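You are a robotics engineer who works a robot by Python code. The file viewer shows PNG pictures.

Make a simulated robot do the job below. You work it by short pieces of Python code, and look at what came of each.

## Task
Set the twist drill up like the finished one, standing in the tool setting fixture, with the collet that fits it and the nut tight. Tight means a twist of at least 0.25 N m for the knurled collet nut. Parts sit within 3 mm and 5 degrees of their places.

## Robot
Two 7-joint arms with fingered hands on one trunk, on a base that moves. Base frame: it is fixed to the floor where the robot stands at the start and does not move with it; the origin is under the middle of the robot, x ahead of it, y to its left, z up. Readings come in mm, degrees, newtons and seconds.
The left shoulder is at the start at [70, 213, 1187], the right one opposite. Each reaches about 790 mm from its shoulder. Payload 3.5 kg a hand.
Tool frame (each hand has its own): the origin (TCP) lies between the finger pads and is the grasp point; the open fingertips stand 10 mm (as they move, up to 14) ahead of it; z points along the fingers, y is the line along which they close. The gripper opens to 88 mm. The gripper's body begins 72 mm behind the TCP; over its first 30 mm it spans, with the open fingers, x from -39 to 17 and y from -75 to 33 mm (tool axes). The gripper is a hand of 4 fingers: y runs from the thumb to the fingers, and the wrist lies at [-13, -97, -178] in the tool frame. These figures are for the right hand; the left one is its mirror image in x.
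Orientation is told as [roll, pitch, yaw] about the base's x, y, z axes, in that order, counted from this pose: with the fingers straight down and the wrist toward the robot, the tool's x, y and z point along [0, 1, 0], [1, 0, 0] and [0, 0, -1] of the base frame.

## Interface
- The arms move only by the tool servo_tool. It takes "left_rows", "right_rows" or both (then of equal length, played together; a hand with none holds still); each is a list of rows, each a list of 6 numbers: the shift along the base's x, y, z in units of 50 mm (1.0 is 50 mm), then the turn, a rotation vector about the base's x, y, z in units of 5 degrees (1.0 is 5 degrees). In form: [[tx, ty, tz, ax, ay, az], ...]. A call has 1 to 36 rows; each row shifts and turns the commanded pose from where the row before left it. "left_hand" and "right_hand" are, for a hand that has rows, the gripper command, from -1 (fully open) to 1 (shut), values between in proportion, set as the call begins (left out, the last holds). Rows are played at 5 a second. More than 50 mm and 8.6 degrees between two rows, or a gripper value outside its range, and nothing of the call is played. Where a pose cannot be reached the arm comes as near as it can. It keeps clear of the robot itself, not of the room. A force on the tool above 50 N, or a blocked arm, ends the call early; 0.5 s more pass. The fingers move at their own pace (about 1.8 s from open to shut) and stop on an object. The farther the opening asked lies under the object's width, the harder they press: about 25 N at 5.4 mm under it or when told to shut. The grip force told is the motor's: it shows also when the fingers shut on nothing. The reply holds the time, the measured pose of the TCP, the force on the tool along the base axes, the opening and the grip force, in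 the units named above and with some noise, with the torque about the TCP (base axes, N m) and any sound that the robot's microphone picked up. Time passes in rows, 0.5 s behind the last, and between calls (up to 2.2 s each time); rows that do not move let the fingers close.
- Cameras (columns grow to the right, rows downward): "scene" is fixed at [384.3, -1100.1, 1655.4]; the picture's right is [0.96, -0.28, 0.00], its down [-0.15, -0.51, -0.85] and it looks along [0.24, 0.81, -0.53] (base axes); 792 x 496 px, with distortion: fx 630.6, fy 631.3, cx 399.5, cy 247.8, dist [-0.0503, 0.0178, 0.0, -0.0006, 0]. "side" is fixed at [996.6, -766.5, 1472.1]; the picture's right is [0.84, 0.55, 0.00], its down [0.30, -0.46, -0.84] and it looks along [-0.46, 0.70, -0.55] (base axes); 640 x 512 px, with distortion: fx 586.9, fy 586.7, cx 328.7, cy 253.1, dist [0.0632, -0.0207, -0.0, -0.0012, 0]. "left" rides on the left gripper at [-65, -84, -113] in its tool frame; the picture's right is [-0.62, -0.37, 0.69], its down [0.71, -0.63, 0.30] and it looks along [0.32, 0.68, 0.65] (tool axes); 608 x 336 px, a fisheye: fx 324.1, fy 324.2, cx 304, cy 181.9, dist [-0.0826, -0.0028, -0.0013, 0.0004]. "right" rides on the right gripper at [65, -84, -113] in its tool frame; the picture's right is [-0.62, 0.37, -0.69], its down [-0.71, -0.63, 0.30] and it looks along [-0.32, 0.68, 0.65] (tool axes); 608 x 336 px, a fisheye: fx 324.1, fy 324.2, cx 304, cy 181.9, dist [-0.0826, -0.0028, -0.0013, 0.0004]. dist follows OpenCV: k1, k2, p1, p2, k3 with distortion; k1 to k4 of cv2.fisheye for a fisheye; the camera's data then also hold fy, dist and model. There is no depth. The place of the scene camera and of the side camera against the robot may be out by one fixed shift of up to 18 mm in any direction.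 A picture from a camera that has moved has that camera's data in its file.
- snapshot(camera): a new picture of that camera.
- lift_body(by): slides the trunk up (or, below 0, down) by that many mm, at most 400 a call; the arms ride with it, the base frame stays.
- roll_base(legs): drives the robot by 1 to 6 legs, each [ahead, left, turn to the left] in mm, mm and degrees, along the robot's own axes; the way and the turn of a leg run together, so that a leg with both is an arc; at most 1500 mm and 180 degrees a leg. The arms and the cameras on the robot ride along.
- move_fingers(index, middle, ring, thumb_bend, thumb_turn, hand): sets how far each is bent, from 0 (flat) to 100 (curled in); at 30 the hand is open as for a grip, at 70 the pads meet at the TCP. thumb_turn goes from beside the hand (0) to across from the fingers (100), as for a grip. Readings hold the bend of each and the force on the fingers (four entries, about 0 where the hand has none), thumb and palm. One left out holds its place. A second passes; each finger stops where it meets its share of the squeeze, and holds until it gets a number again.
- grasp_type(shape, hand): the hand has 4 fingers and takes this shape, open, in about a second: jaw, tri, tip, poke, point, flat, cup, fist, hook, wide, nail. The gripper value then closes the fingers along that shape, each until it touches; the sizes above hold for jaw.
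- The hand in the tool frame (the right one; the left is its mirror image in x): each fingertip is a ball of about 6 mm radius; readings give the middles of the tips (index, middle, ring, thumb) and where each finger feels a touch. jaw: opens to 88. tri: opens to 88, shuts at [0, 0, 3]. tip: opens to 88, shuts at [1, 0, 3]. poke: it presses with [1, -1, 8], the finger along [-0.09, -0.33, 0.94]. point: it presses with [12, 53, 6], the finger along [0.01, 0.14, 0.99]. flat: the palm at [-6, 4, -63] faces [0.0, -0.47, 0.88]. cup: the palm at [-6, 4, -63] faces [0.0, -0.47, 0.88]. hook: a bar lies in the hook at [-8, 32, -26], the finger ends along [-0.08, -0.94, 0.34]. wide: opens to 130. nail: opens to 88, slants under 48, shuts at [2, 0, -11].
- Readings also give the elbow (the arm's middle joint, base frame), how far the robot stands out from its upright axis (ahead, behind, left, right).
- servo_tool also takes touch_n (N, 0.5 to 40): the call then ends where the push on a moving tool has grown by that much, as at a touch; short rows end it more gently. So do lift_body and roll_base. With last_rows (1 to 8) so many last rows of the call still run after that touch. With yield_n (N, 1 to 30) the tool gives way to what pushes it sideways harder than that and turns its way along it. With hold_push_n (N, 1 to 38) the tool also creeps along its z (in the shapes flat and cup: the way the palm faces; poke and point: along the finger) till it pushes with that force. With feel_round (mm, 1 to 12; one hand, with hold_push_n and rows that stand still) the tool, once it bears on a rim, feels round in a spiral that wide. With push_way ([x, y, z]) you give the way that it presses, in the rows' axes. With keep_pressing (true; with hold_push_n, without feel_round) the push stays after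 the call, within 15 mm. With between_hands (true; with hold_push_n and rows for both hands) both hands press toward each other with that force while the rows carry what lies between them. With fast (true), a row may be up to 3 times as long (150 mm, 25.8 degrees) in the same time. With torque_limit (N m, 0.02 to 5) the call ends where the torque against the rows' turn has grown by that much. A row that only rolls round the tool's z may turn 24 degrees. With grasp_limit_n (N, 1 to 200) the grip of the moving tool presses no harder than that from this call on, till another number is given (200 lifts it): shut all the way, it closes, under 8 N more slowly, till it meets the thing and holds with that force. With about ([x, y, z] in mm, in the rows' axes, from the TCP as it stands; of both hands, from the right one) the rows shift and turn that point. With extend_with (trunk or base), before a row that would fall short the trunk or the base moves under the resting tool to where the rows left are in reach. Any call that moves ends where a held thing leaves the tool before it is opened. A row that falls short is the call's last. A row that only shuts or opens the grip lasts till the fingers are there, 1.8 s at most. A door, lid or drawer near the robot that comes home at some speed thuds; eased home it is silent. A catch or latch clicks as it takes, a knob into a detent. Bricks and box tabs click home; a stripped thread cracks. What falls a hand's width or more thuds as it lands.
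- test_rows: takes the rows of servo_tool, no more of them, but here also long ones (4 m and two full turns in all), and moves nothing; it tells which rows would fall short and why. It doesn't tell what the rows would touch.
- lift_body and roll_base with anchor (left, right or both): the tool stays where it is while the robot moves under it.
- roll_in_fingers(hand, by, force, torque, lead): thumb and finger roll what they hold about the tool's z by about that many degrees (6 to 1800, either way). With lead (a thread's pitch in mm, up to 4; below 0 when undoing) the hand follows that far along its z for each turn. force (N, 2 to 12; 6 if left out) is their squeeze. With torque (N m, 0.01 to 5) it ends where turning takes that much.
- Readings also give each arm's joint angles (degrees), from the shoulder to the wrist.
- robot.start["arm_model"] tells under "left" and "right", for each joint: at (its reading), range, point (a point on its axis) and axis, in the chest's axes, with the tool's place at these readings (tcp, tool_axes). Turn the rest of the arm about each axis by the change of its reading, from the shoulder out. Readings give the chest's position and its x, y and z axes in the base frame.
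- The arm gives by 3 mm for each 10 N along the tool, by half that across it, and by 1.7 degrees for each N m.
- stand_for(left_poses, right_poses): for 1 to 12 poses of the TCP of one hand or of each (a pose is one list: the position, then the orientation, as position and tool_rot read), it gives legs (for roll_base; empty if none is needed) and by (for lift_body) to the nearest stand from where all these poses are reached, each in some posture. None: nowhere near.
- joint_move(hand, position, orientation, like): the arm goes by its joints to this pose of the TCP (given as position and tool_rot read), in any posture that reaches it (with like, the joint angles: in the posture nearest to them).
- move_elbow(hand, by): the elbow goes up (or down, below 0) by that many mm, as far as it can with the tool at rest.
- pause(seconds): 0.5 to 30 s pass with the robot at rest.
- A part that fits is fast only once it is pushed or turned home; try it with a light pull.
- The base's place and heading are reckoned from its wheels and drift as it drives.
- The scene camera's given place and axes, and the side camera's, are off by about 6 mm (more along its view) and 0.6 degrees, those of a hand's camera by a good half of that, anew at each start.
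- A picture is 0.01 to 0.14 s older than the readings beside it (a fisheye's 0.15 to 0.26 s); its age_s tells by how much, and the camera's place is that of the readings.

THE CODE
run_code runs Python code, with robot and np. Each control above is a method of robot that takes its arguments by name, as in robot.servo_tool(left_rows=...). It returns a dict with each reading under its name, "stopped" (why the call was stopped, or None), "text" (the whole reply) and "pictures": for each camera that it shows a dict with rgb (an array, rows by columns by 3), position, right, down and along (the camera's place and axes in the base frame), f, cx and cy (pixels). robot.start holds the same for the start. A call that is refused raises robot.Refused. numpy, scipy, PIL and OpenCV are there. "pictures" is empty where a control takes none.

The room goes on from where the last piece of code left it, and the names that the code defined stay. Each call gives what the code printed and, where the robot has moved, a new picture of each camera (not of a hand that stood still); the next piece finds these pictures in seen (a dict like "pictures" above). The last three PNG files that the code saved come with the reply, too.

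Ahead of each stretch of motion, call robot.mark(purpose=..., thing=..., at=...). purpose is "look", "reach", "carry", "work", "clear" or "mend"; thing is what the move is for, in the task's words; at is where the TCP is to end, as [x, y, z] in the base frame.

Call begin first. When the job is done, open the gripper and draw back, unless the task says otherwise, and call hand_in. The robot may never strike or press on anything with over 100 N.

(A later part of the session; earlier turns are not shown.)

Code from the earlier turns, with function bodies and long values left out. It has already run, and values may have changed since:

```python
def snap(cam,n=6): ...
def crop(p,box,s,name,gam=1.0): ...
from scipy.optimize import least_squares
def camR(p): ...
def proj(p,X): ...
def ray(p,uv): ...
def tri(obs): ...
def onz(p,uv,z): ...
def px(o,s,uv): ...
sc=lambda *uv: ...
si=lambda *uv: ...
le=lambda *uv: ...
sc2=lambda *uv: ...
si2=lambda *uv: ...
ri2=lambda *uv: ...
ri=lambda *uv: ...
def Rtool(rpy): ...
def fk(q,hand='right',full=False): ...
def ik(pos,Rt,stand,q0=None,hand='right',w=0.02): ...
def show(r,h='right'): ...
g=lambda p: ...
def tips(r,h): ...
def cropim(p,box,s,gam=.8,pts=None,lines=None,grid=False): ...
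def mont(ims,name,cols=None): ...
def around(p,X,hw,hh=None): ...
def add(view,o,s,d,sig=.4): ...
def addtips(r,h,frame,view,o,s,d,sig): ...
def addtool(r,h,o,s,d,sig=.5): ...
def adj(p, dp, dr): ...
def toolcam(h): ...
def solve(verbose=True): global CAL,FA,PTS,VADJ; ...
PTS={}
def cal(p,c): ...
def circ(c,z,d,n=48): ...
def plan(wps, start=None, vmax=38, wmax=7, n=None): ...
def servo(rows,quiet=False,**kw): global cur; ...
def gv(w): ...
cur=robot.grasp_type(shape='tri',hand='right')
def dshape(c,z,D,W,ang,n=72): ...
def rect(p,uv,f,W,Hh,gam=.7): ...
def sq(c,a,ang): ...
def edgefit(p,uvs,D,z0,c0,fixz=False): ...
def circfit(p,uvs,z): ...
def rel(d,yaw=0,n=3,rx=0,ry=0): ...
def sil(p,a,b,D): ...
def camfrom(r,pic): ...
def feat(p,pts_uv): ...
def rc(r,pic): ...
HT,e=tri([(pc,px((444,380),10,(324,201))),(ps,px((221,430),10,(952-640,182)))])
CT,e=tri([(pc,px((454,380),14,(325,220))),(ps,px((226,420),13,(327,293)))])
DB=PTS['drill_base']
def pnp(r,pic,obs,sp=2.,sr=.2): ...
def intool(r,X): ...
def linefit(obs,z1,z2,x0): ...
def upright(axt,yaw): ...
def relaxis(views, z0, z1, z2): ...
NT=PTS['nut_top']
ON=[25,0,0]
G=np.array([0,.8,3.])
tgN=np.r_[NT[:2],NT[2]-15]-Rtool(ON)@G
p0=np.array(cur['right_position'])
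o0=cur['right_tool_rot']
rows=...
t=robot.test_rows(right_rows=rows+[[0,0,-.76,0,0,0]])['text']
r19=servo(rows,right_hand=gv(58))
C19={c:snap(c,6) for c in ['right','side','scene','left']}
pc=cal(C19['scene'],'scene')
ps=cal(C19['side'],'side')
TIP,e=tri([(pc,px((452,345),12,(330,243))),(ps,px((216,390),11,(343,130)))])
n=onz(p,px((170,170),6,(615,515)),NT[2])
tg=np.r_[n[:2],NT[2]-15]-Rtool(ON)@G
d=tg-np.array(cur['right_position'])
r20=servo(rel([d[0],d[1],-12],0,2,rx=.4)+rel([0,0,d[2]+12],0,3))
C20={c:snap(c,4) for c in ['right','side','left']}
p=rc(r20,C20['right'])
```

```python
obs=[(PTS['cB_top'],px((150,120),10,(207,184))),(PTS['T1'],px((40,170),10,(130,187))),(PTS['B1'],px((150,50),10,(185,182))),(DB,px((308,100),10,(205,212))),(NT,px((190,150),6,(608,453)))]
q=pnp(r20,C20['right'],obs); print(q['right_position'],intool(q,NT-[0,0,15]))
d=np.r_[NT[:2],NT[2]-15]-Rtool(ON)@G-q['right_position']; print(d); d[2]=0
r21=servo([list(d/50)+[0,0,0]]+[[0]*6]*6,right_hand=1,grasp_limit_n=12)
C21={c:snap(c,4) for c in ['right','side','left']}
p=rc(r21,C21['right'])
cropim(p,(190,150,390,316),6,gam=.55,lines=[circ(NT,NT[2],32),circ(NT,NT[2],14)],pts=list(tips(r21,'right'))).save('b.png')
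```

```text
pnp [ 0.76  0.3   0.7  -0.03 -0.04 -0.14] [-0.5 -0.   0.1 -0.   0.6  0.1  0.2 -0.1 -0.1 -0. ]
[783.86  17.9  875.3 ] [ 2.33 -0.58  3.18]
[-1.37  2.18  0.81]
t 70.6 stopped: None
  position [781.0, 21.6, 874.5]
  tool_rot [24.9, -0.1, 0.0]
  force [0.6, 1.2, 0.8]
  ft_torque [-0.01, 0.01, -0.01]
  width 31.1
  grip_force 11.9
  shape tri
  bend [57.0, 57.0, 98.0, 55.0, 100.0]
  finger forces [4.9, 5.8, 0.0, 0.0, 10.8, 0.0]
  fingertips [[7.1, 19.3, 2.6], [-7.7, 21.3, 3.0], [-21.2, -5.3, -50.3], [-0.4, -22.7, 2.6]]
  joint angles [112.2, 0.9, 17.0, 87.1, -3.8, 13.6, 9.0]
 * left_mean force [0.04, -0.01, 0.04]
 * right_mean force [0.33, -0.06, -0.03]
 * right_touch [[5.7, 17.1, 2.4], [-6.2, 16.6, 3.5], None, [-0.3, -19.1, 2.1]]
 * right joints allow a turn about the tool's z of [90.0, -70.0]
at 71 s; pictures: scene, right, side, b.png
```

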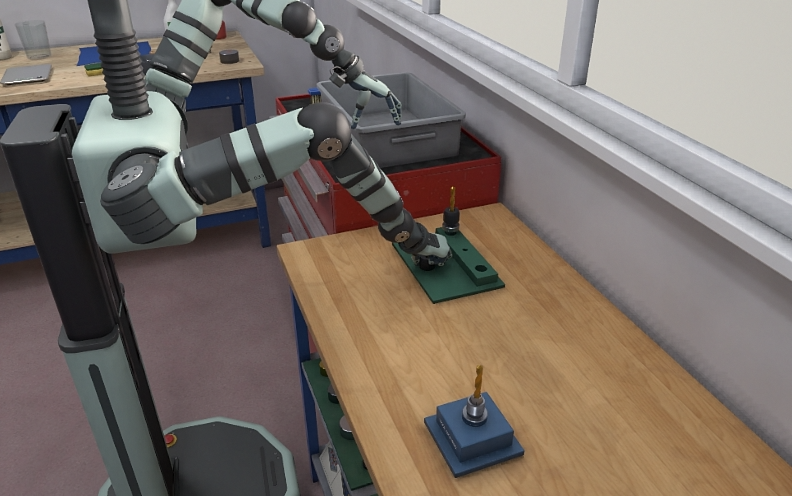

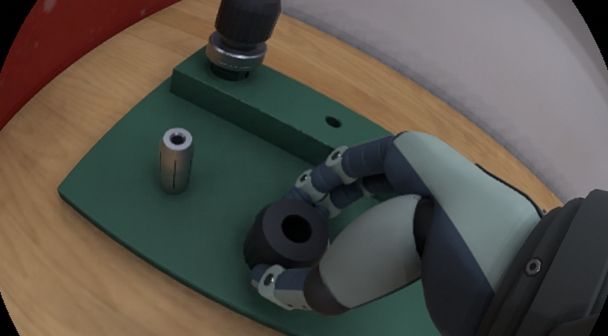

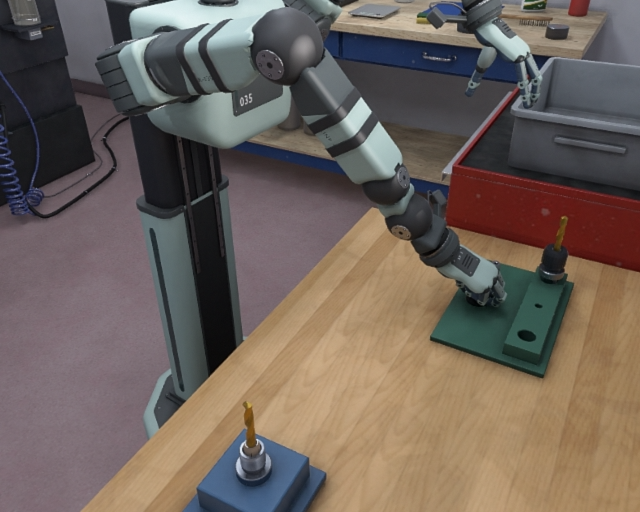

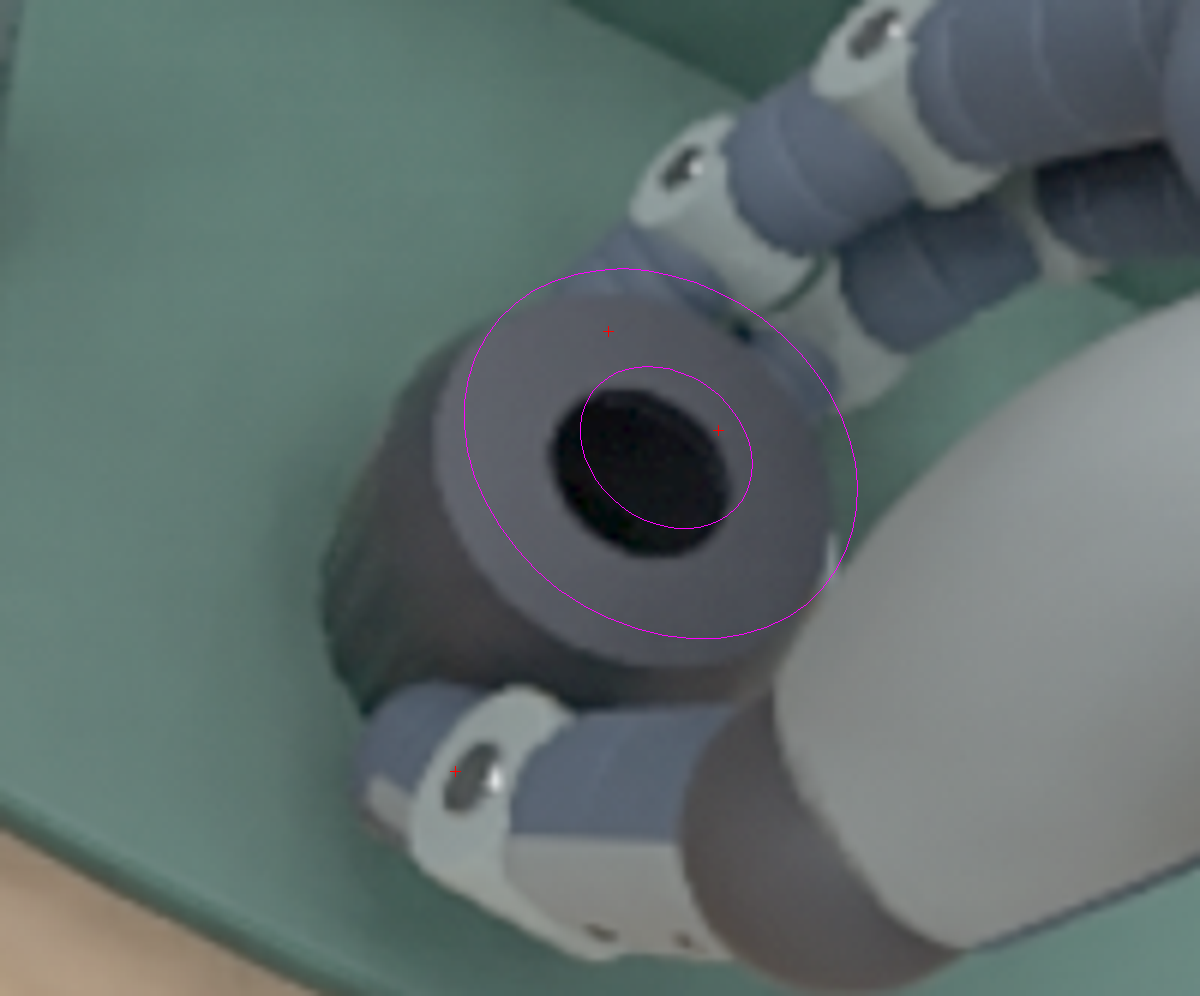

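```python
robot.mark(purpose='carry',thing='collet nut',at=[702,-459,950])
q=dict(r21); q['right_position']=np.array([782.5,20.1,875.3]); p=rc(q,C21['right'])
NTt=intool(q,onz(p,px((190,150),6,(640,473)),NT[2])); U=Rtool(q['right_tool_rot']).T@[0,0,1]; print('nut top in tool',NTt,U)
ONF=[24.9,-.1,0]
tg=np.array([702,-457.8,1011+8+30.4])-Rtool(ONF)@NTt; print(tg)
p0=np.array(cur['right_position'])
rows=plan([(p0+[0,-1,28],ONF),([772,-60,975],ONF),([712,-400,1048],ONF),(tg,ONF)])
t=robot.test_rows(right_rows=rows)['text']; print(len(rows),t)
assert 'every row' in t
r22=servo(rows)
C22={c:snap(c,8) for c in ['right','side','scene']}
cropim(C22['right'],(150,170,350,336),6,gam=.55).save('b.png')
mont([cropim(C22['scene'],(447,320,517,420),9,gam=.55),cropim(C22['side'],(206,360,286,465),9,gam=.55)],'c.png')
```

```text
nut top in tool [  6.02  -0.59 -11.65] [ 0.42  0.   -0.91]
[ 702.61 -458.35 1036.3 ]
20 every row is in reach
right fingertips at the last pose, as now bent (base frame): [[724.0, -451.0, 1038.0], [725.0, -464.0, 1032.0], [697.0, -498.0, 1074.0], [681.0, -457.0, 1036.0]]
t 75.6 stopped: None
  position [704.2, -458.4, 1037.9]
  tool_rot [25.1, -0.1, -0.1]
  force [-1.0, -0.2, -1.4]
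  ft_torque [0.03, -0.01, 0.0]
  width 29.8
  grip_force 12.1
  shape tri
  bend [57.0, 57.0, 100.0, 55.0, 100.0]
  finger forces [4.9, 5.9, 0.0, 0.0, 11.0, 0.0]
  fingertips [[7.1, 19.3, 2.6], [-7.2, 21.5, 2.5], [-21.1, -3.8, -54.1], [-0.4, -22.7, 2.6]]
  joint angles [142.5, 53.3, -17.5, 65.3, -26.6, -45.8, -23.2]
 * right_touch [[5.6, 16.9, 3.5], [-6.6, 17.0, 3.1], None, [-0.7, -18.7, 2.1]]
 * right joints allow a turn about the tool's z of [130.0, -30.0]
at 76 s; pictures: scene, right, side, b.png, c.png
```

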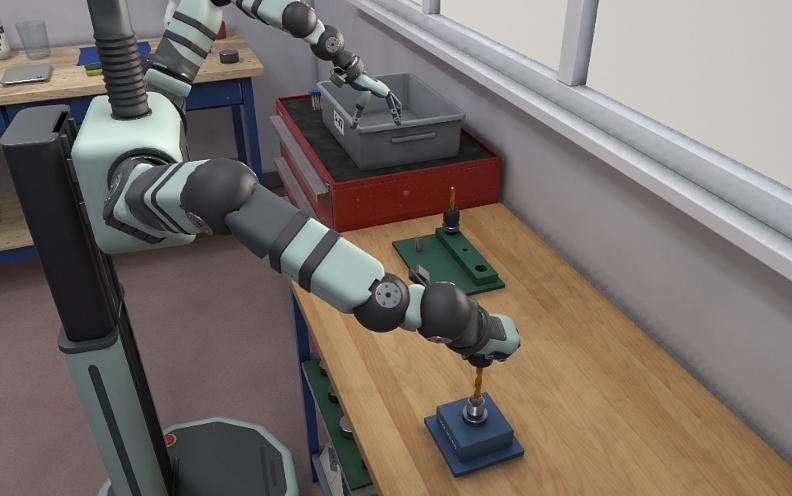

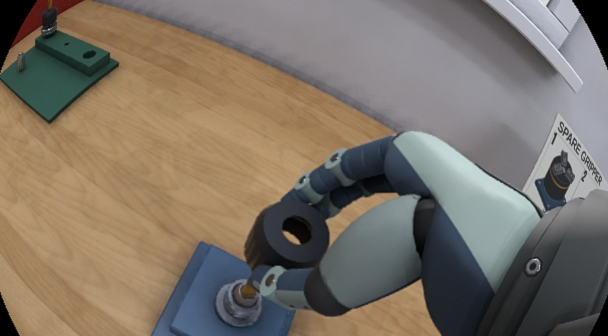

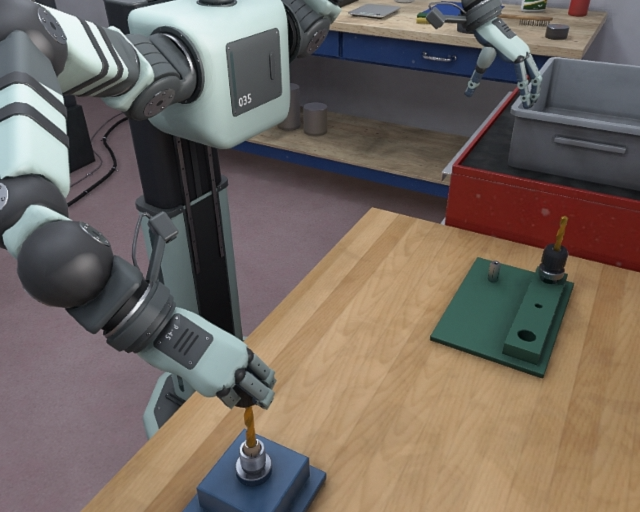

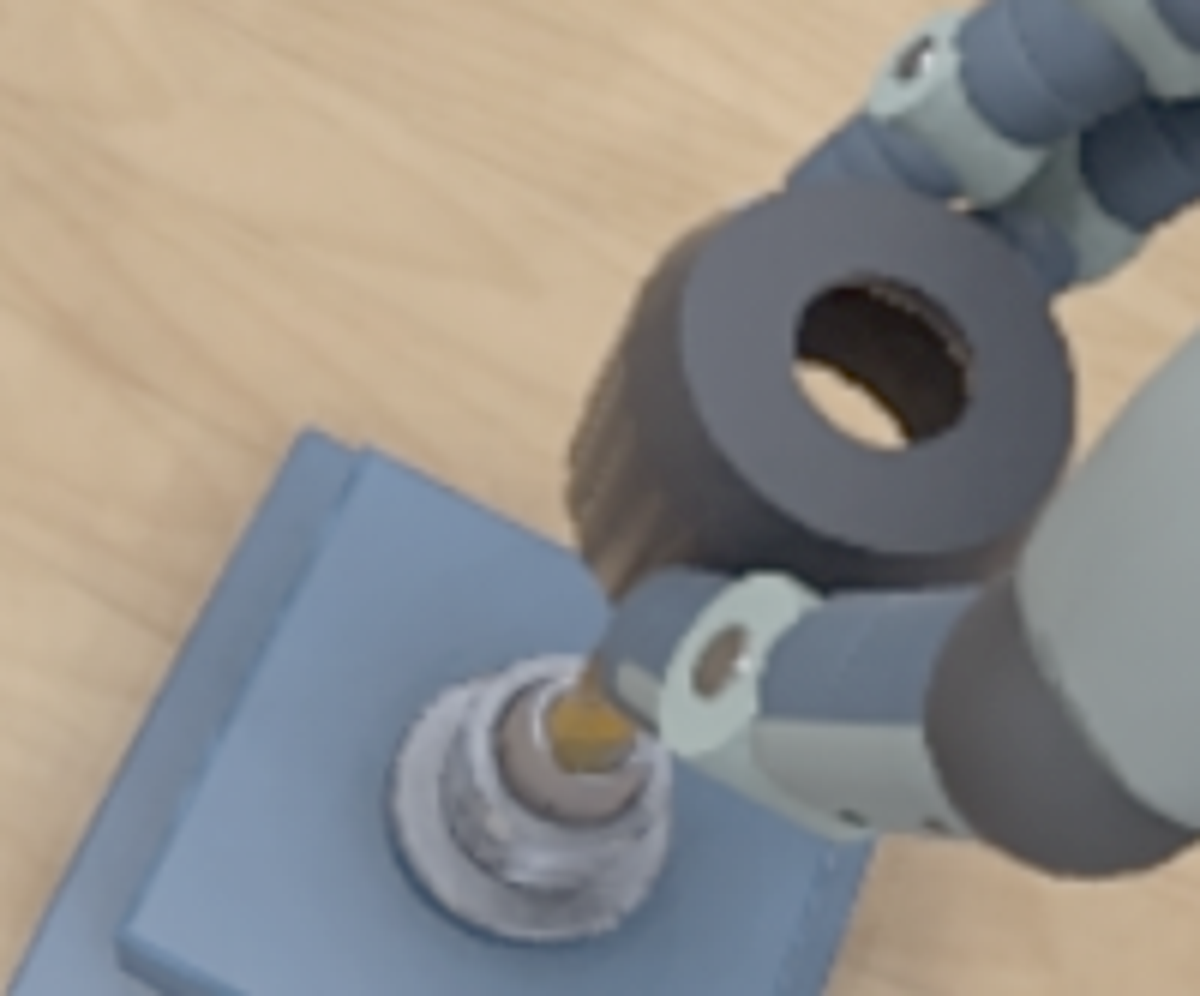

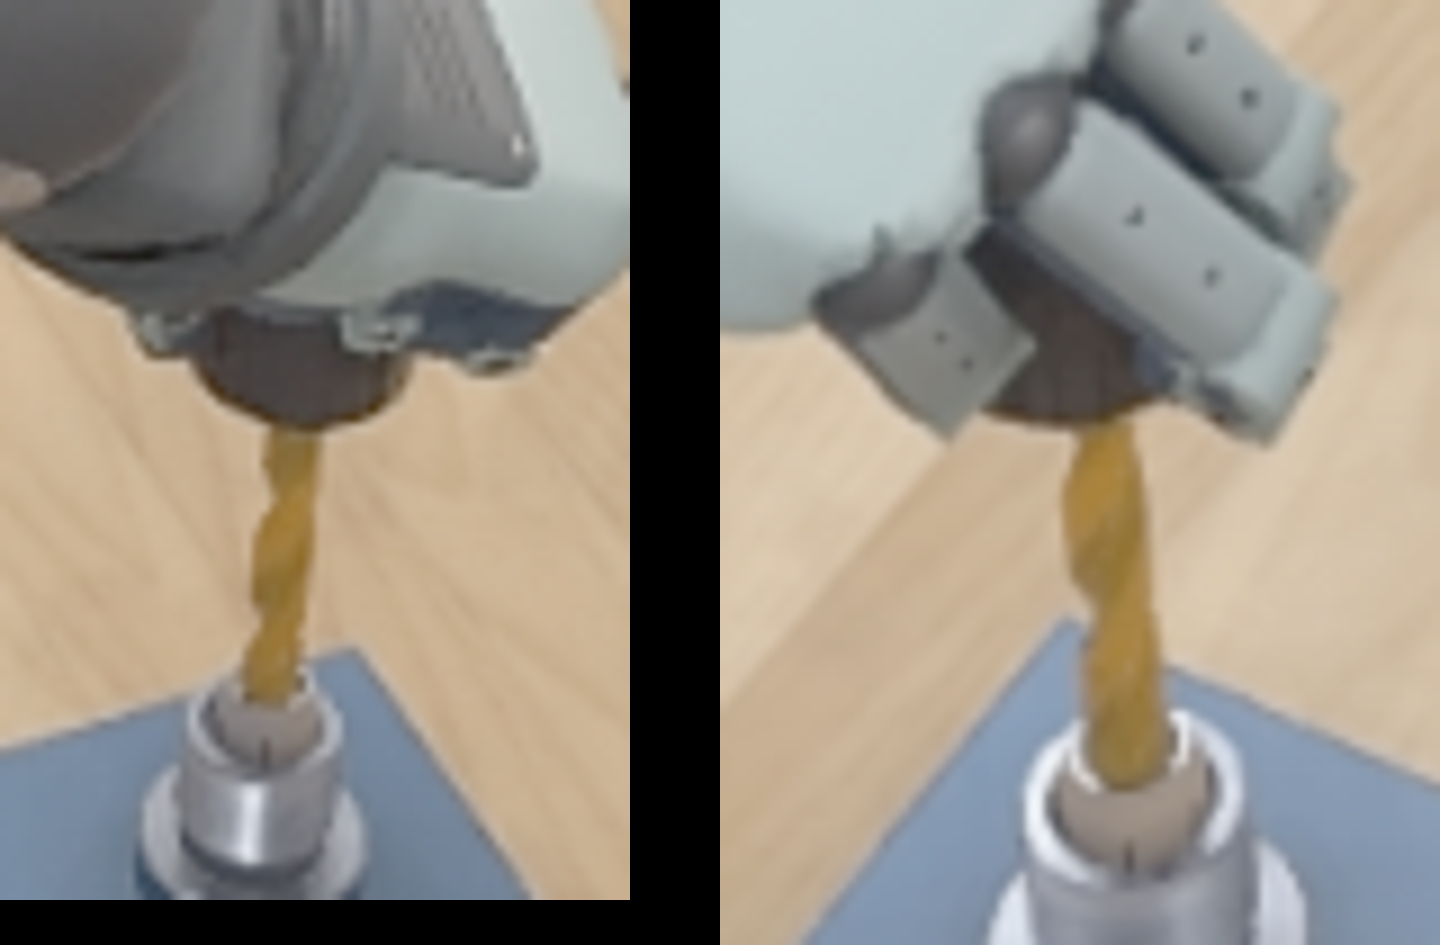

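```python
pc=cal(C22['scene'],'scene'); ps=cal(C22['side'],'side')
sa=[px((447,320),9,u) for u in[(195,355),(230,408),(300,430),(375,413),(408,372)]]; sb=[px((206,360),9,u) for u in[(270,418),(330,428),(400,420),(445,400)]]
def f(x): return [np.linalg.norm(onz(p,u,x[2])[:2]-x[:2])-x[3]/2 for p,us in[(pc,sa),(ps,sb)] for u in us]+[(x[3]-36)/3]
s=least_squares(f,[702,-459,1020,36]); print('nut bottom fixed cams',s.x,s.fun.round(1),'tip',TIP,'collet',CT,'holder',HT)
CT=np.array([701.95,-460.1,949.6])
obs=[(PTS['F4'],px((150,170),6,(365,447))),(PTS['F1'],px((150,170),6,(118,945))),(CT,px((150,170),6,(593,728)))]
q=pnp(r22,C22['right'],obs); p=rc(q,C22['right']); zt=q['right_position'][2]+13.1
print(q['right_position'],'nut top',onz(p,px((150,170),6,(883,362)),zt))
# nut pose from its top ellipses and flank
outer=[px((150,170),6,u) for u in[(683,320),(700,240),(760,197),(850,182),(950,208),(1050,302),(1075,400),(1050,490),(985,545),(900,555),(800,520),(715,430)]]
inner=[px((150,170),6,u) for u in[(794,345),(815,292),(870,275),(940,305),(973,370),(950,430),(895,450),(825,420)]]
def onplane(p,u,c,n):
    d=ray(p,u); return p['position']+d*((c-p['position'])@n)/(d@n)
def f(x):
    n=np.array([x[3],x[4],1]); n/=np.linalg.norm(n); c=x[:3]
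    return [np.linalg.norm(onplane(p,u,c,n)-c)-x[5]/2 for u in outer]+[np.linalg.norm(onplane(p,u,c,n)-c)-x[6]/2 for u in inner]+[(x[2]-zt)/1]
s=least_squares(f,[702,-459,zt,0,0,32,14]); print(s.x,np.degrees(s.x[3:5]),s.fun.round(1))
c=s.x[:3]
cropim(p,(225,185,345,290),9,gam=.55,lines=[circ(c,zt,32),circ(c,zt-8,37),circ(c,zt-29,37),circ(c,zt-30.4,29)]).save('a.png')
q0=dict(r20); q0['right_position']=np.array([783.86,17.9,875.3]); q0['right_tool_rot']=np.array(r20['right_tool_rot'])+[-.03,-.04,-.14]
cropim(rc(q0,C20['right']),(225,185,345,290),9,gam=.55,lines=[circ(NT,NT[2],32),circ(NT,NT[2]-8,37),circ(NT,NT[2]-29,37),circ(NT,NT[2]-30.4,29)]).save('b.png')
```

```text
nut bottom fixed cams [ 701.18 -460.26 1023.24   34.86] [-0.4  0.3  0.3 -0.1  0.2 -0.2 -0.4 -0.   0.1 -0.4] tip [ 701.25 -459.12 1011.1 ] collet [ 701.9  -460.45  949.82] holder [ 701.75 -459.61  939.57]
pnp [-1.75 -1.75 -1.28  0.01 -0.01 -0.07] [ 0.   0.1 -0.  -0.7  0.1  0.8]
[ 702.45 -460.15 1036.62] nut top [ 701.26 -460.16 1049.72]
[ 701.56 -460.23 1049.72    0.01   -0.02   31.98   14.76] [ 0.29 -1.31] [-0.1  0.5 -0.  -0.3  0.1  0.3 -0.1 -0.1  0.1  0.  -0.1 -0.4 -0.1 -0.  -0.1 -0.  -0.1 -0.2  0.2  0.3  0. ]
at 76 s; pictures: a.png, b.png
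```

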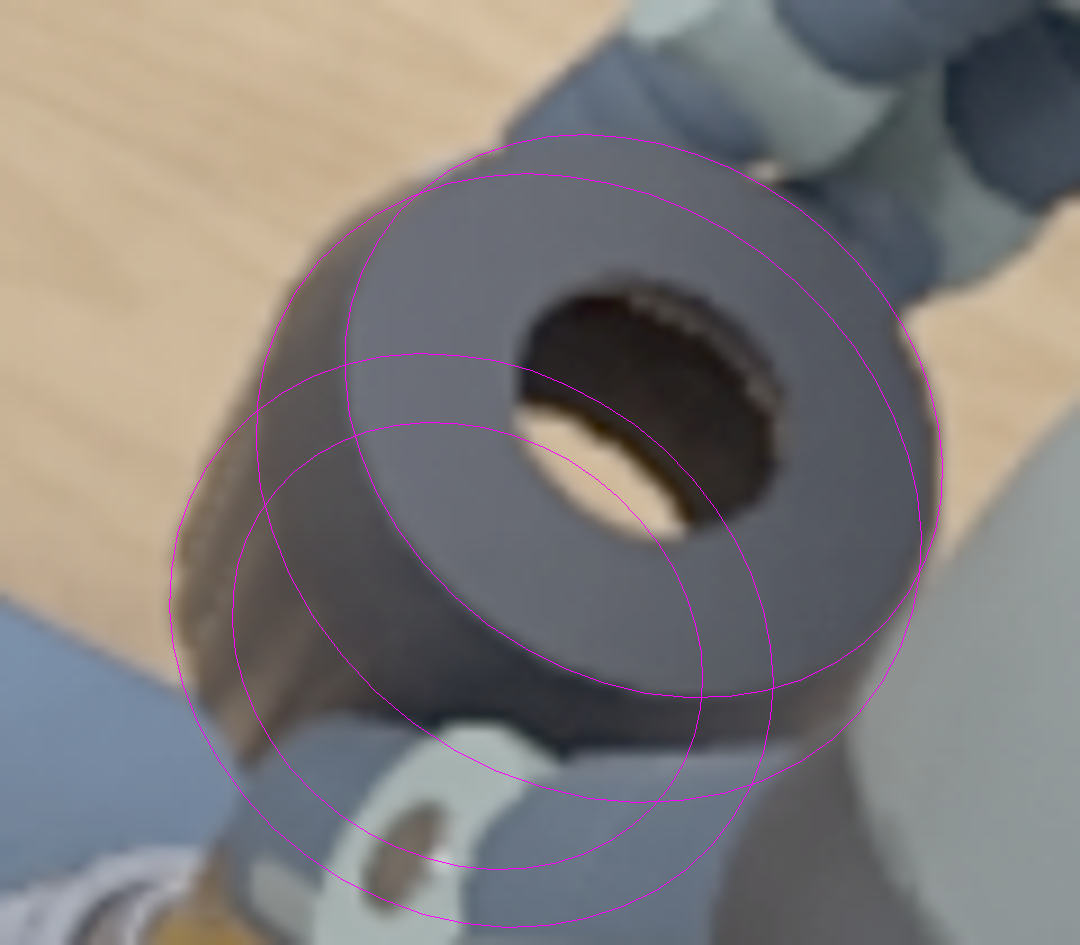

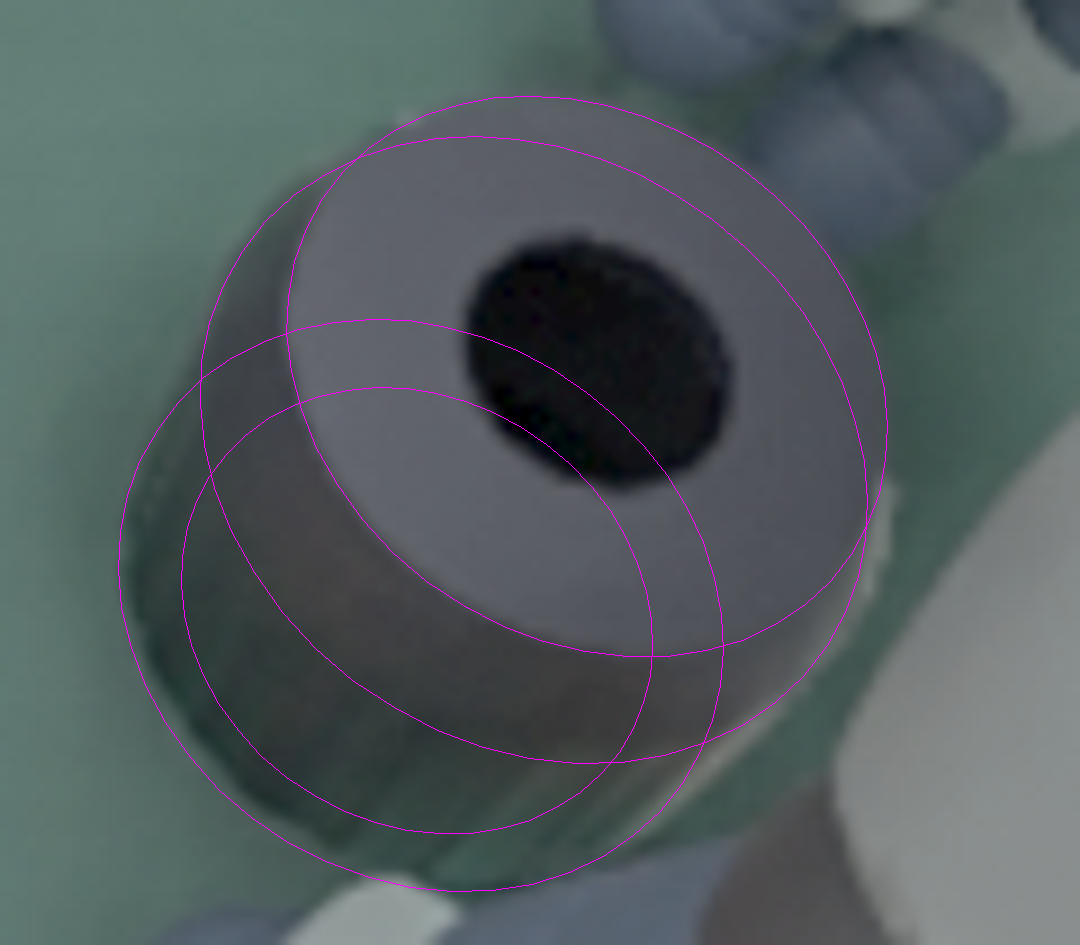

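```python
rows=[[.3/50,.7/50,-5/50,0,0,0]]+[[0,0,-5/50,0,0,0]]*14+[[0,0,-2/50,0,0,0]]*11
r23=servo(rows,touch_n=4)
C23={c:snap(c,6) for c in ['right','side','scene']}
cropim(C23['right'],(190,110,430,320),5,gam=.55).save('b.png')
mont([cropim(C23['scene'],(442,350,522,435),9,gam=.55),cropim(C23['side'],(206,390,296,490),8,gam=.55)],'c.png')
```

```text
t 81.1 stopped: None
  position [705.5, -457.1, 940.8]
  tool_rot [25.0, -0.1, 0.0]
  force [0.6, -2.8, 2.4]
  ft_torque [-0.02, -0.03, -0.03]
  width 29.5
  grip_force 11.7
  shape tri
  bend [57.0, 57.0, 100.0, 55.0, 100.0]
  finger forces [5.2, 5.6, 0.1, 0.0, 11.0, 0.0]
  fingertips [[7.1, 19.3, 2.6], [-7.2, 21.5, 2.5], [-21.1, -3.8, -54.1], [-0.4, -22.7, 2.6]]
  joint angles [123.6, 57.6, -7.3, 61.8, -29.6, -38.4, -27.2]
 * right_touch [[5.9, 15.3, 3.0], [-7.7, 16.5, 3.1], None, [0.1, -19.2, 2.4]]
 * right joints allow a turn about the tool's z of [130.0, -20.0]
at 81 s; pictures: scene, right, side, b.png, c.png
```

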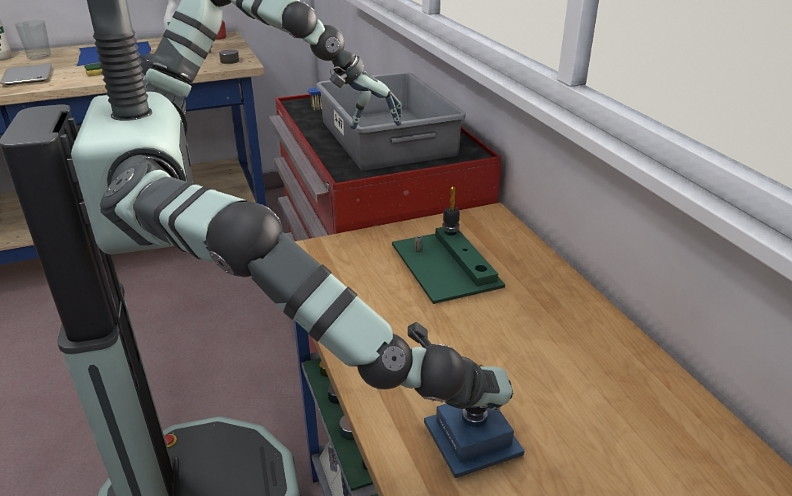

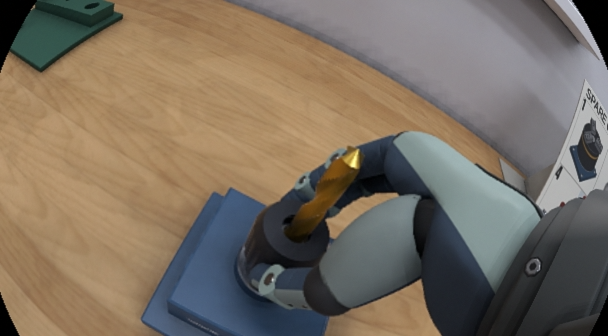

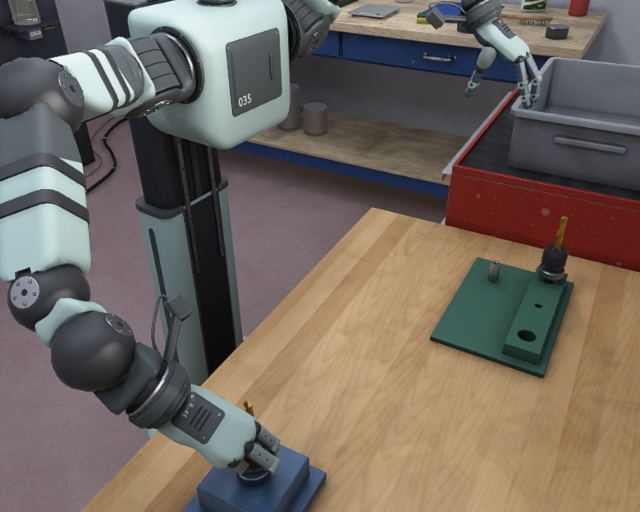

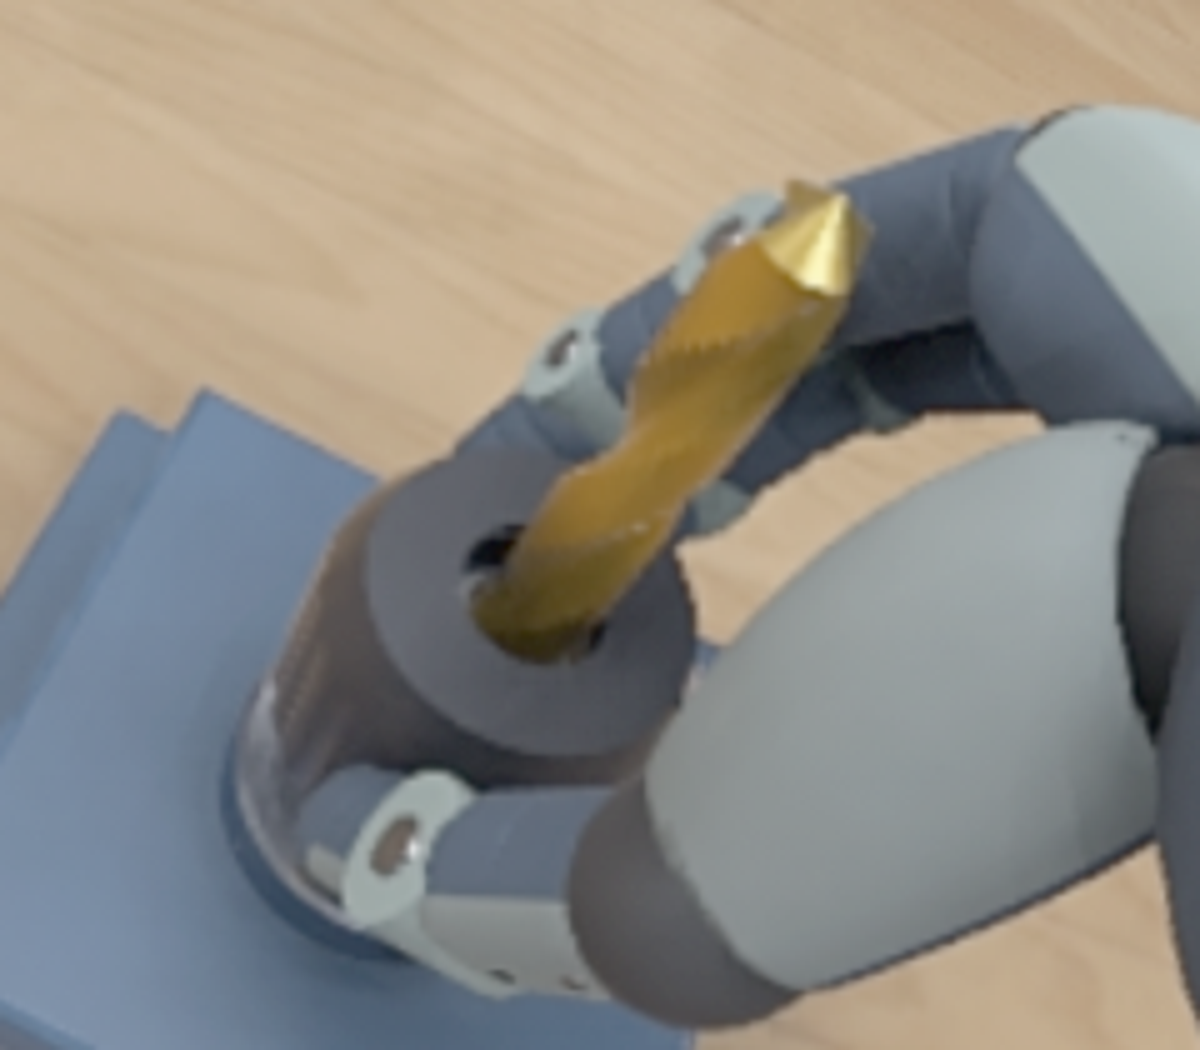

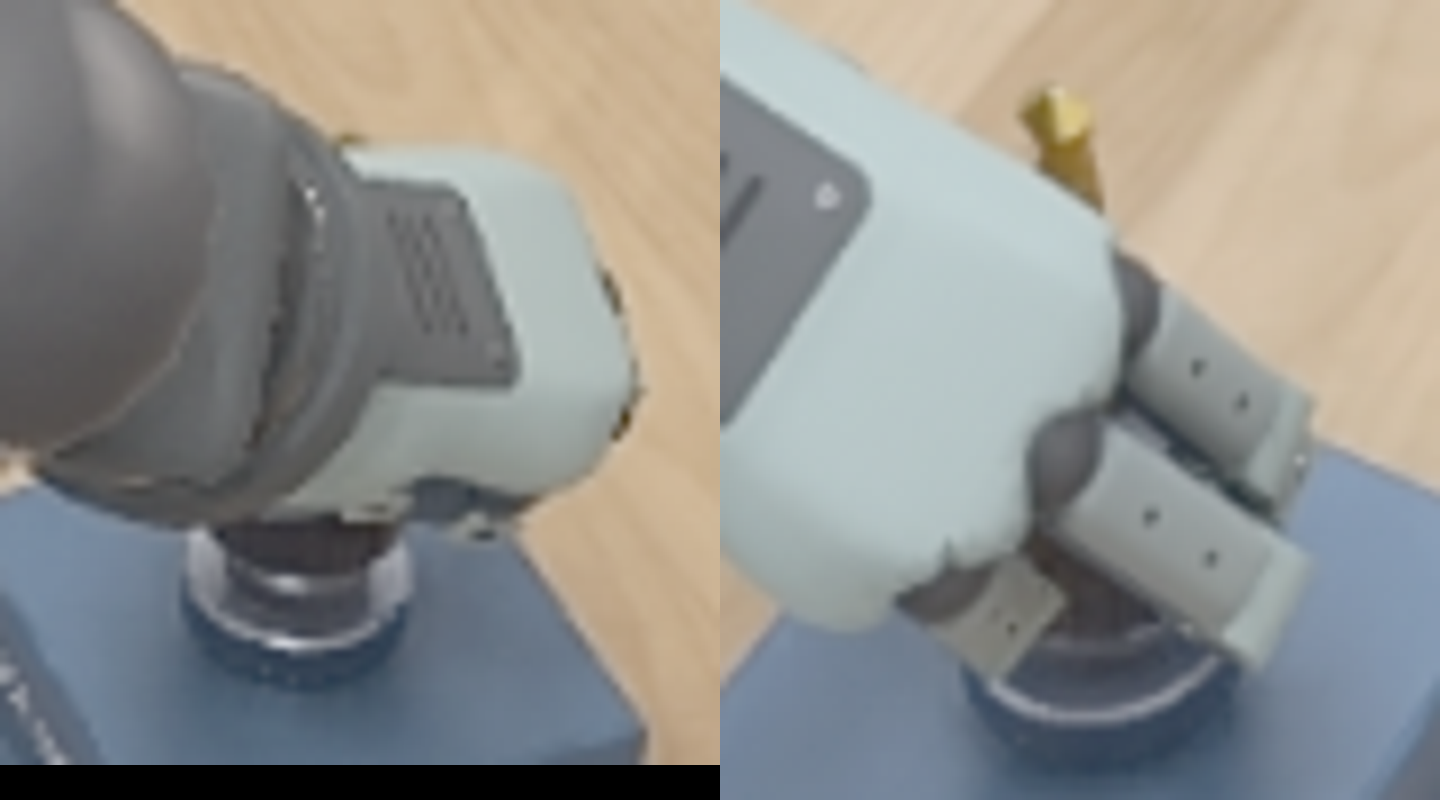

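```python
robot.mark(purpose='work',thing='collet nut',at=[704,-458,938])
AXt=np.array([6.0,-1.0,-11.65])
def about():
    v=Rtool(cur['right_tool_rot'])@AXt; return [float(v[0]),float(v[1]),0.]
rows=[[0,-.5/50,0,0,0,-4/5]]+[[0,0,0,0,0,-8.3/5]]*13+[[0,0,0,0,0,-4/5]]
print(about(),robot.test_rows(right_rows=rows)['text'])
r24=servo(rows,about=about(),hold_push_n=4,push_way=[0,0,-1],torque_limit=.15)
print(r24['text'][:600])
C24={c:snap(c,6) for c in ['right','side','scene']}
cropim(C24['right'],(190,110,430,320),5,gam=.55).save('b.png')
mont([cropim(C24['scene'],(442,350,522,435),9,gam=.55),cropim(C24['side'],(206,390,296,490),8,gam=.55)],'c.png')
```

```text
[-1.0228521473805265, 0.5143439729407514, 0.0] every row is in reach
right fingertips at the last pose, as now bent (base frame): [[702.0, -479.0, 941.0], [690.0, -475.0, 935.0], [668.0, -436.0, 981.0], [715.0, -438.0, 939.0]]
t 84.8 stopped: None
  position [703.4, -457.9, 940.2]
  tool_rot [25.2, -0.3, -115.8]
  force [2.8, -3.6, 2.2]
  ft_torque [-0.06, 0.01, 0.02]
  width 29.5
  grip_force 11.8
  shape tri
  bend [57.0, 56.0, 100.0, 55.0, 100.0]
  finger forces [7.0, 6.1, 0.0, 0.0, 10.7, 0.0]
  fingertips [[8.8, 20.1, 4.2], [-7.6, 21.8, 4.4], [-21.1, -3.8, -54.1], [0.8, -22.4, 3.0]]
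  joint angles [120.6, 27.7, 10.8, 83.3, 60.9, -1.4, 79.3]
 * right_touch [[6.4, 17.0, 3.3], [-7.2, 17.3, 4.1], None, [1.1, -18.7, 1.7]]
 * right joints allow a turn about the tool's z of [150.0, -200.0]
time_s: 84.8
left_position: [709.1, 190.3, 1141.8]
left_tool_rot: [0.2, 0.1, 0.0]
left_force: [-0.7, -0.3, -0.2]
left_ft_torque: [-0.02, -0.02, -0.01]
left_width: 87.5
left_grip_force: 0.2
left_shape: jaw
left_bend: [30.0, 30.0, 30.0, 30.0, 97.0]
left_finger forces: [0.0, 0.1, 0.0, 0.1, 0.1, 0.0]
left_fingertips: [[-4.8, 49.3, 2.4], [9.6, 50.3, 1.8], [22.6, 50.7, -0.2], [0.3, -50.1, 1.0]]
left_joint angles: [149.9, 22.9, 46.6, 106.4, 52.0, -11.2, -10.8]
left_elbow: [406.3, 361.7, 1422.7]
right_position: [703.4, -457.9, 940.2]
right_tool_rot: [25.2, -0.3, -115.8]
right_force: [2.8, -3.6, 2.2]
r
at 85 s; pictures: scene, right, side, b.png, c.png
```

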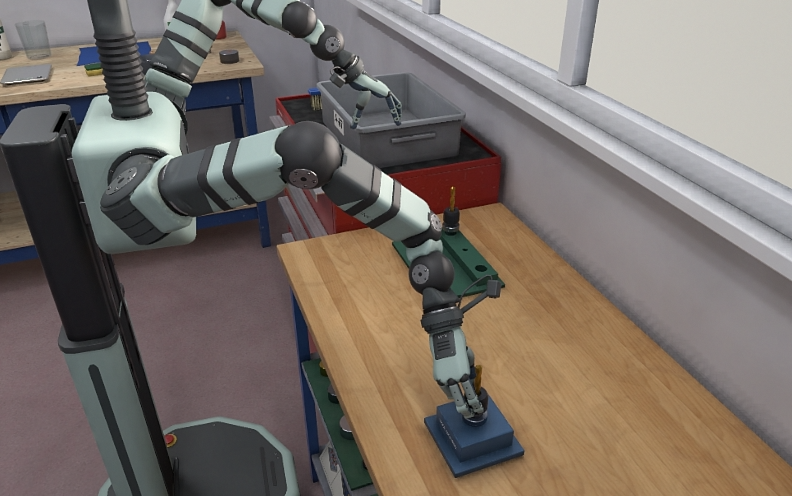

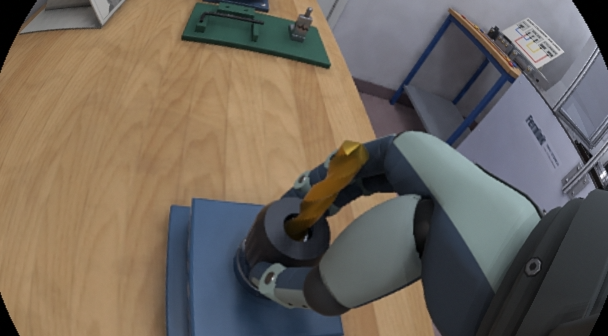

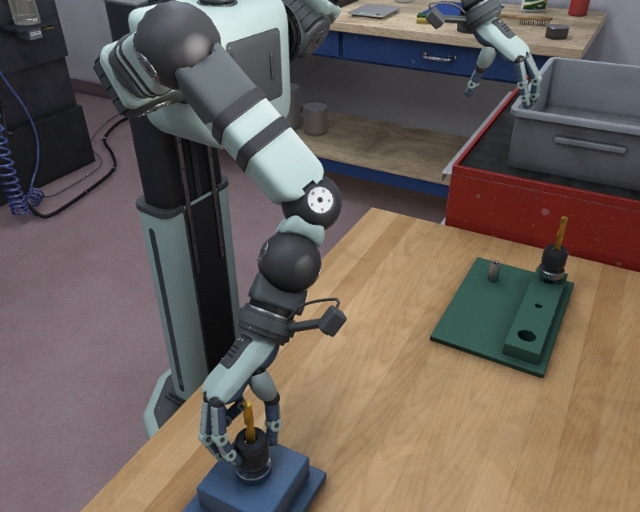

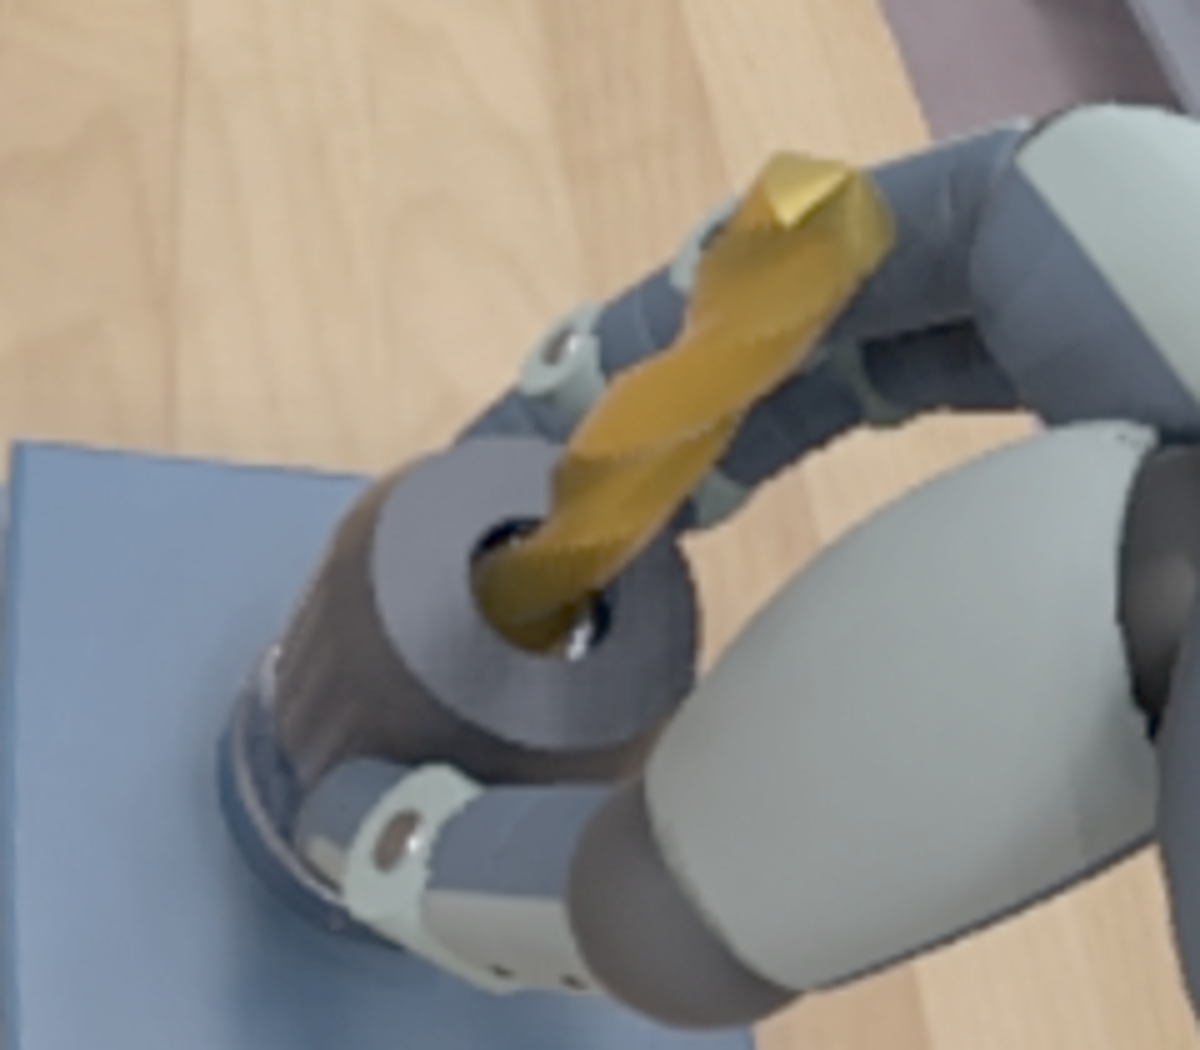

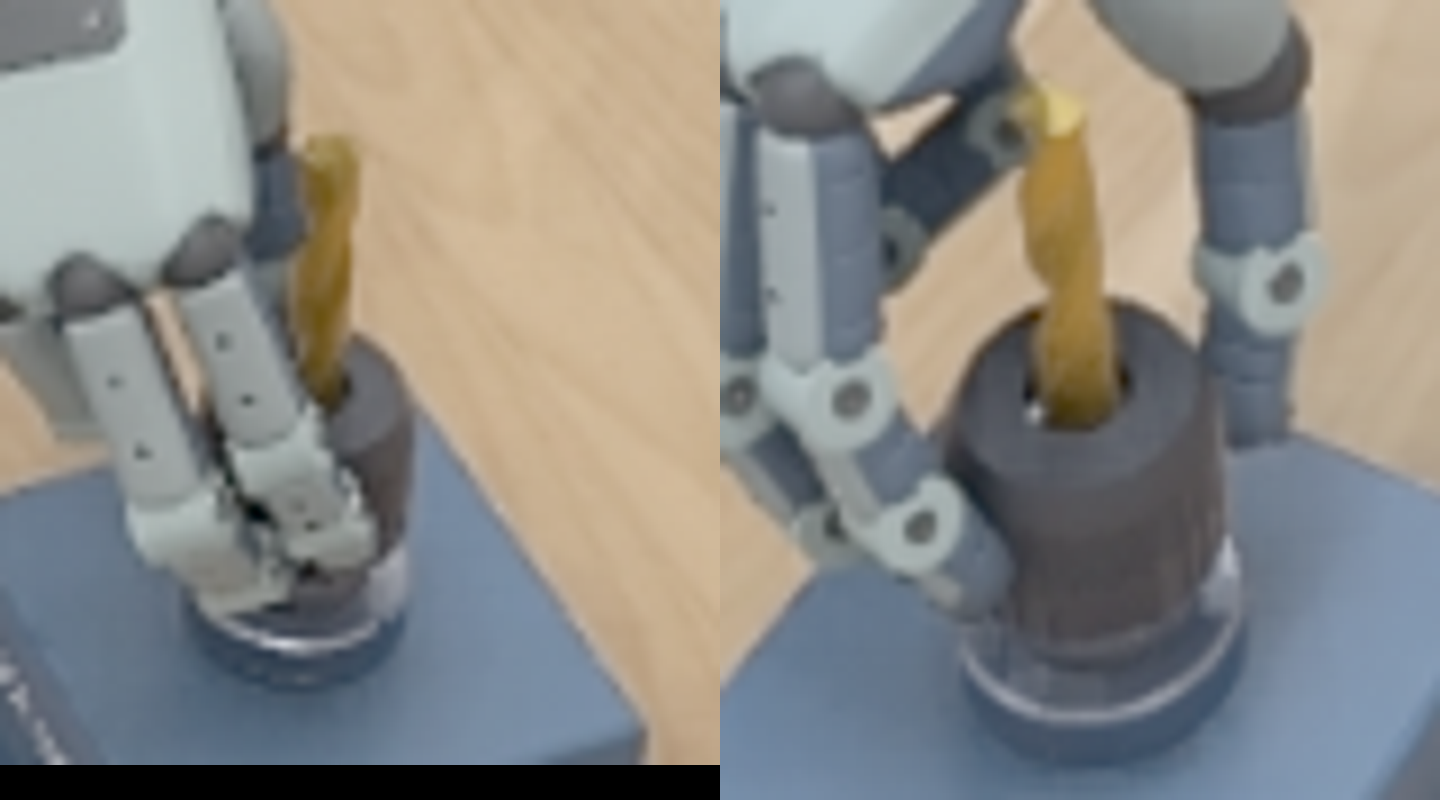

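```python
ps=cal(C24['side'],'side')
def zon(p,uv,xy):
    d=ray(p,uv); t=((np.array(xy)-p['position'][:2])@d[:2])/(d[:2]@d[:2]); X=p['position']+t*d; return X.round(2)
print('nut top',zon(ps,px((206,390),8,(358,385)),HT[:2]))
def brief(r,tag=''): print(tag,r['time_s'],r['right_position'],r['right_tool_rot'],'F',r['right_force'],'T',r['right_ft_torque'],'w',r['right_width'],r['right_finger forces'],r['stopped'],[ (k,r[k]) for k in r if 'sound' in k.lower() or 'hear' in k.lower()])
def turnrows(deg,first=(0,0,0),step=8.3):
    n=int(np.ceil((abs(deg)-8)/step)); s=np.sign(deg); mid=(abs(deg)-8)/n
    return [list(np.array(first)/50)+[0,0,s*4/5]]+[[0,0,0,0,0,s*mid/5]]*n+[[0,0,0,0,0,s*4/5]]
def back(deg,shift=(0,0,0)):
    r=servo([[0]*6]*2+turnrows(deg,shift),about=about(),right_hand=gv(48),quiet=True); brief(r,'back'); return r
def grip(n):
    r=servo([[0]*6],right_hand=1,grasp_limit_n=n,quiet=True); brief(r,'grip'); return r
def turn(deg,first=(0,0,0),tl=.15,step=8.3):
    r=servo(turnrows(-deg,first,step),about=about(),hold_push_n=4,push_way=[0,0,-1],torque_limit=tl,quiet=True); brief(r,'turn'); return r
back(116,(.3,-.7,.6)); grip(12); r25=turn(116)
C25={c:snap(c,6) for c in ['right','side','scene']}
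cropim(C25['right'],(190,110,430,320),5,gam=.55).save('b.png')
mont([cropim(C25['scene'],(442,350,522,435),9,gam=.55),cropim(C25['side'],(206,390,296,490),8,gam=.55)],'c.png')
```

```text
nut top [ 701.56 -459.8   956.52]
back 90.8 [705.5, -458.2, 938.6] [25.1, -0.1, 0.1] F [0.4, 0.6, 0.0] T [0.01, 0.04, 0.02] w 47.7 [0.0, 0.1, 0.0, 0.1, 0.1, 0.1] None []
grip 92.5 [704.6, -458.2, 937.7] [25.1, -0.2, 0.1] F [-1.1, 0.5, -0.3] T [-0.02, 0.0, 0.04] w 30.1 [3.3, 4.9, 0.0, 0.0, 8.2, 0.0] None []
turn 96.1 [703.3, -459.4, 936.5] [25.8, -0.6, -115.6] F [3.8, -3.3, 3.5] T [0.0, 0.0, 0.06] w 31.0 [6.7, 6.8, 0.0, 0.0, 11.2, 0.0] None []
at 96 s; pictures: scene, right, side, b.png, c.png
```

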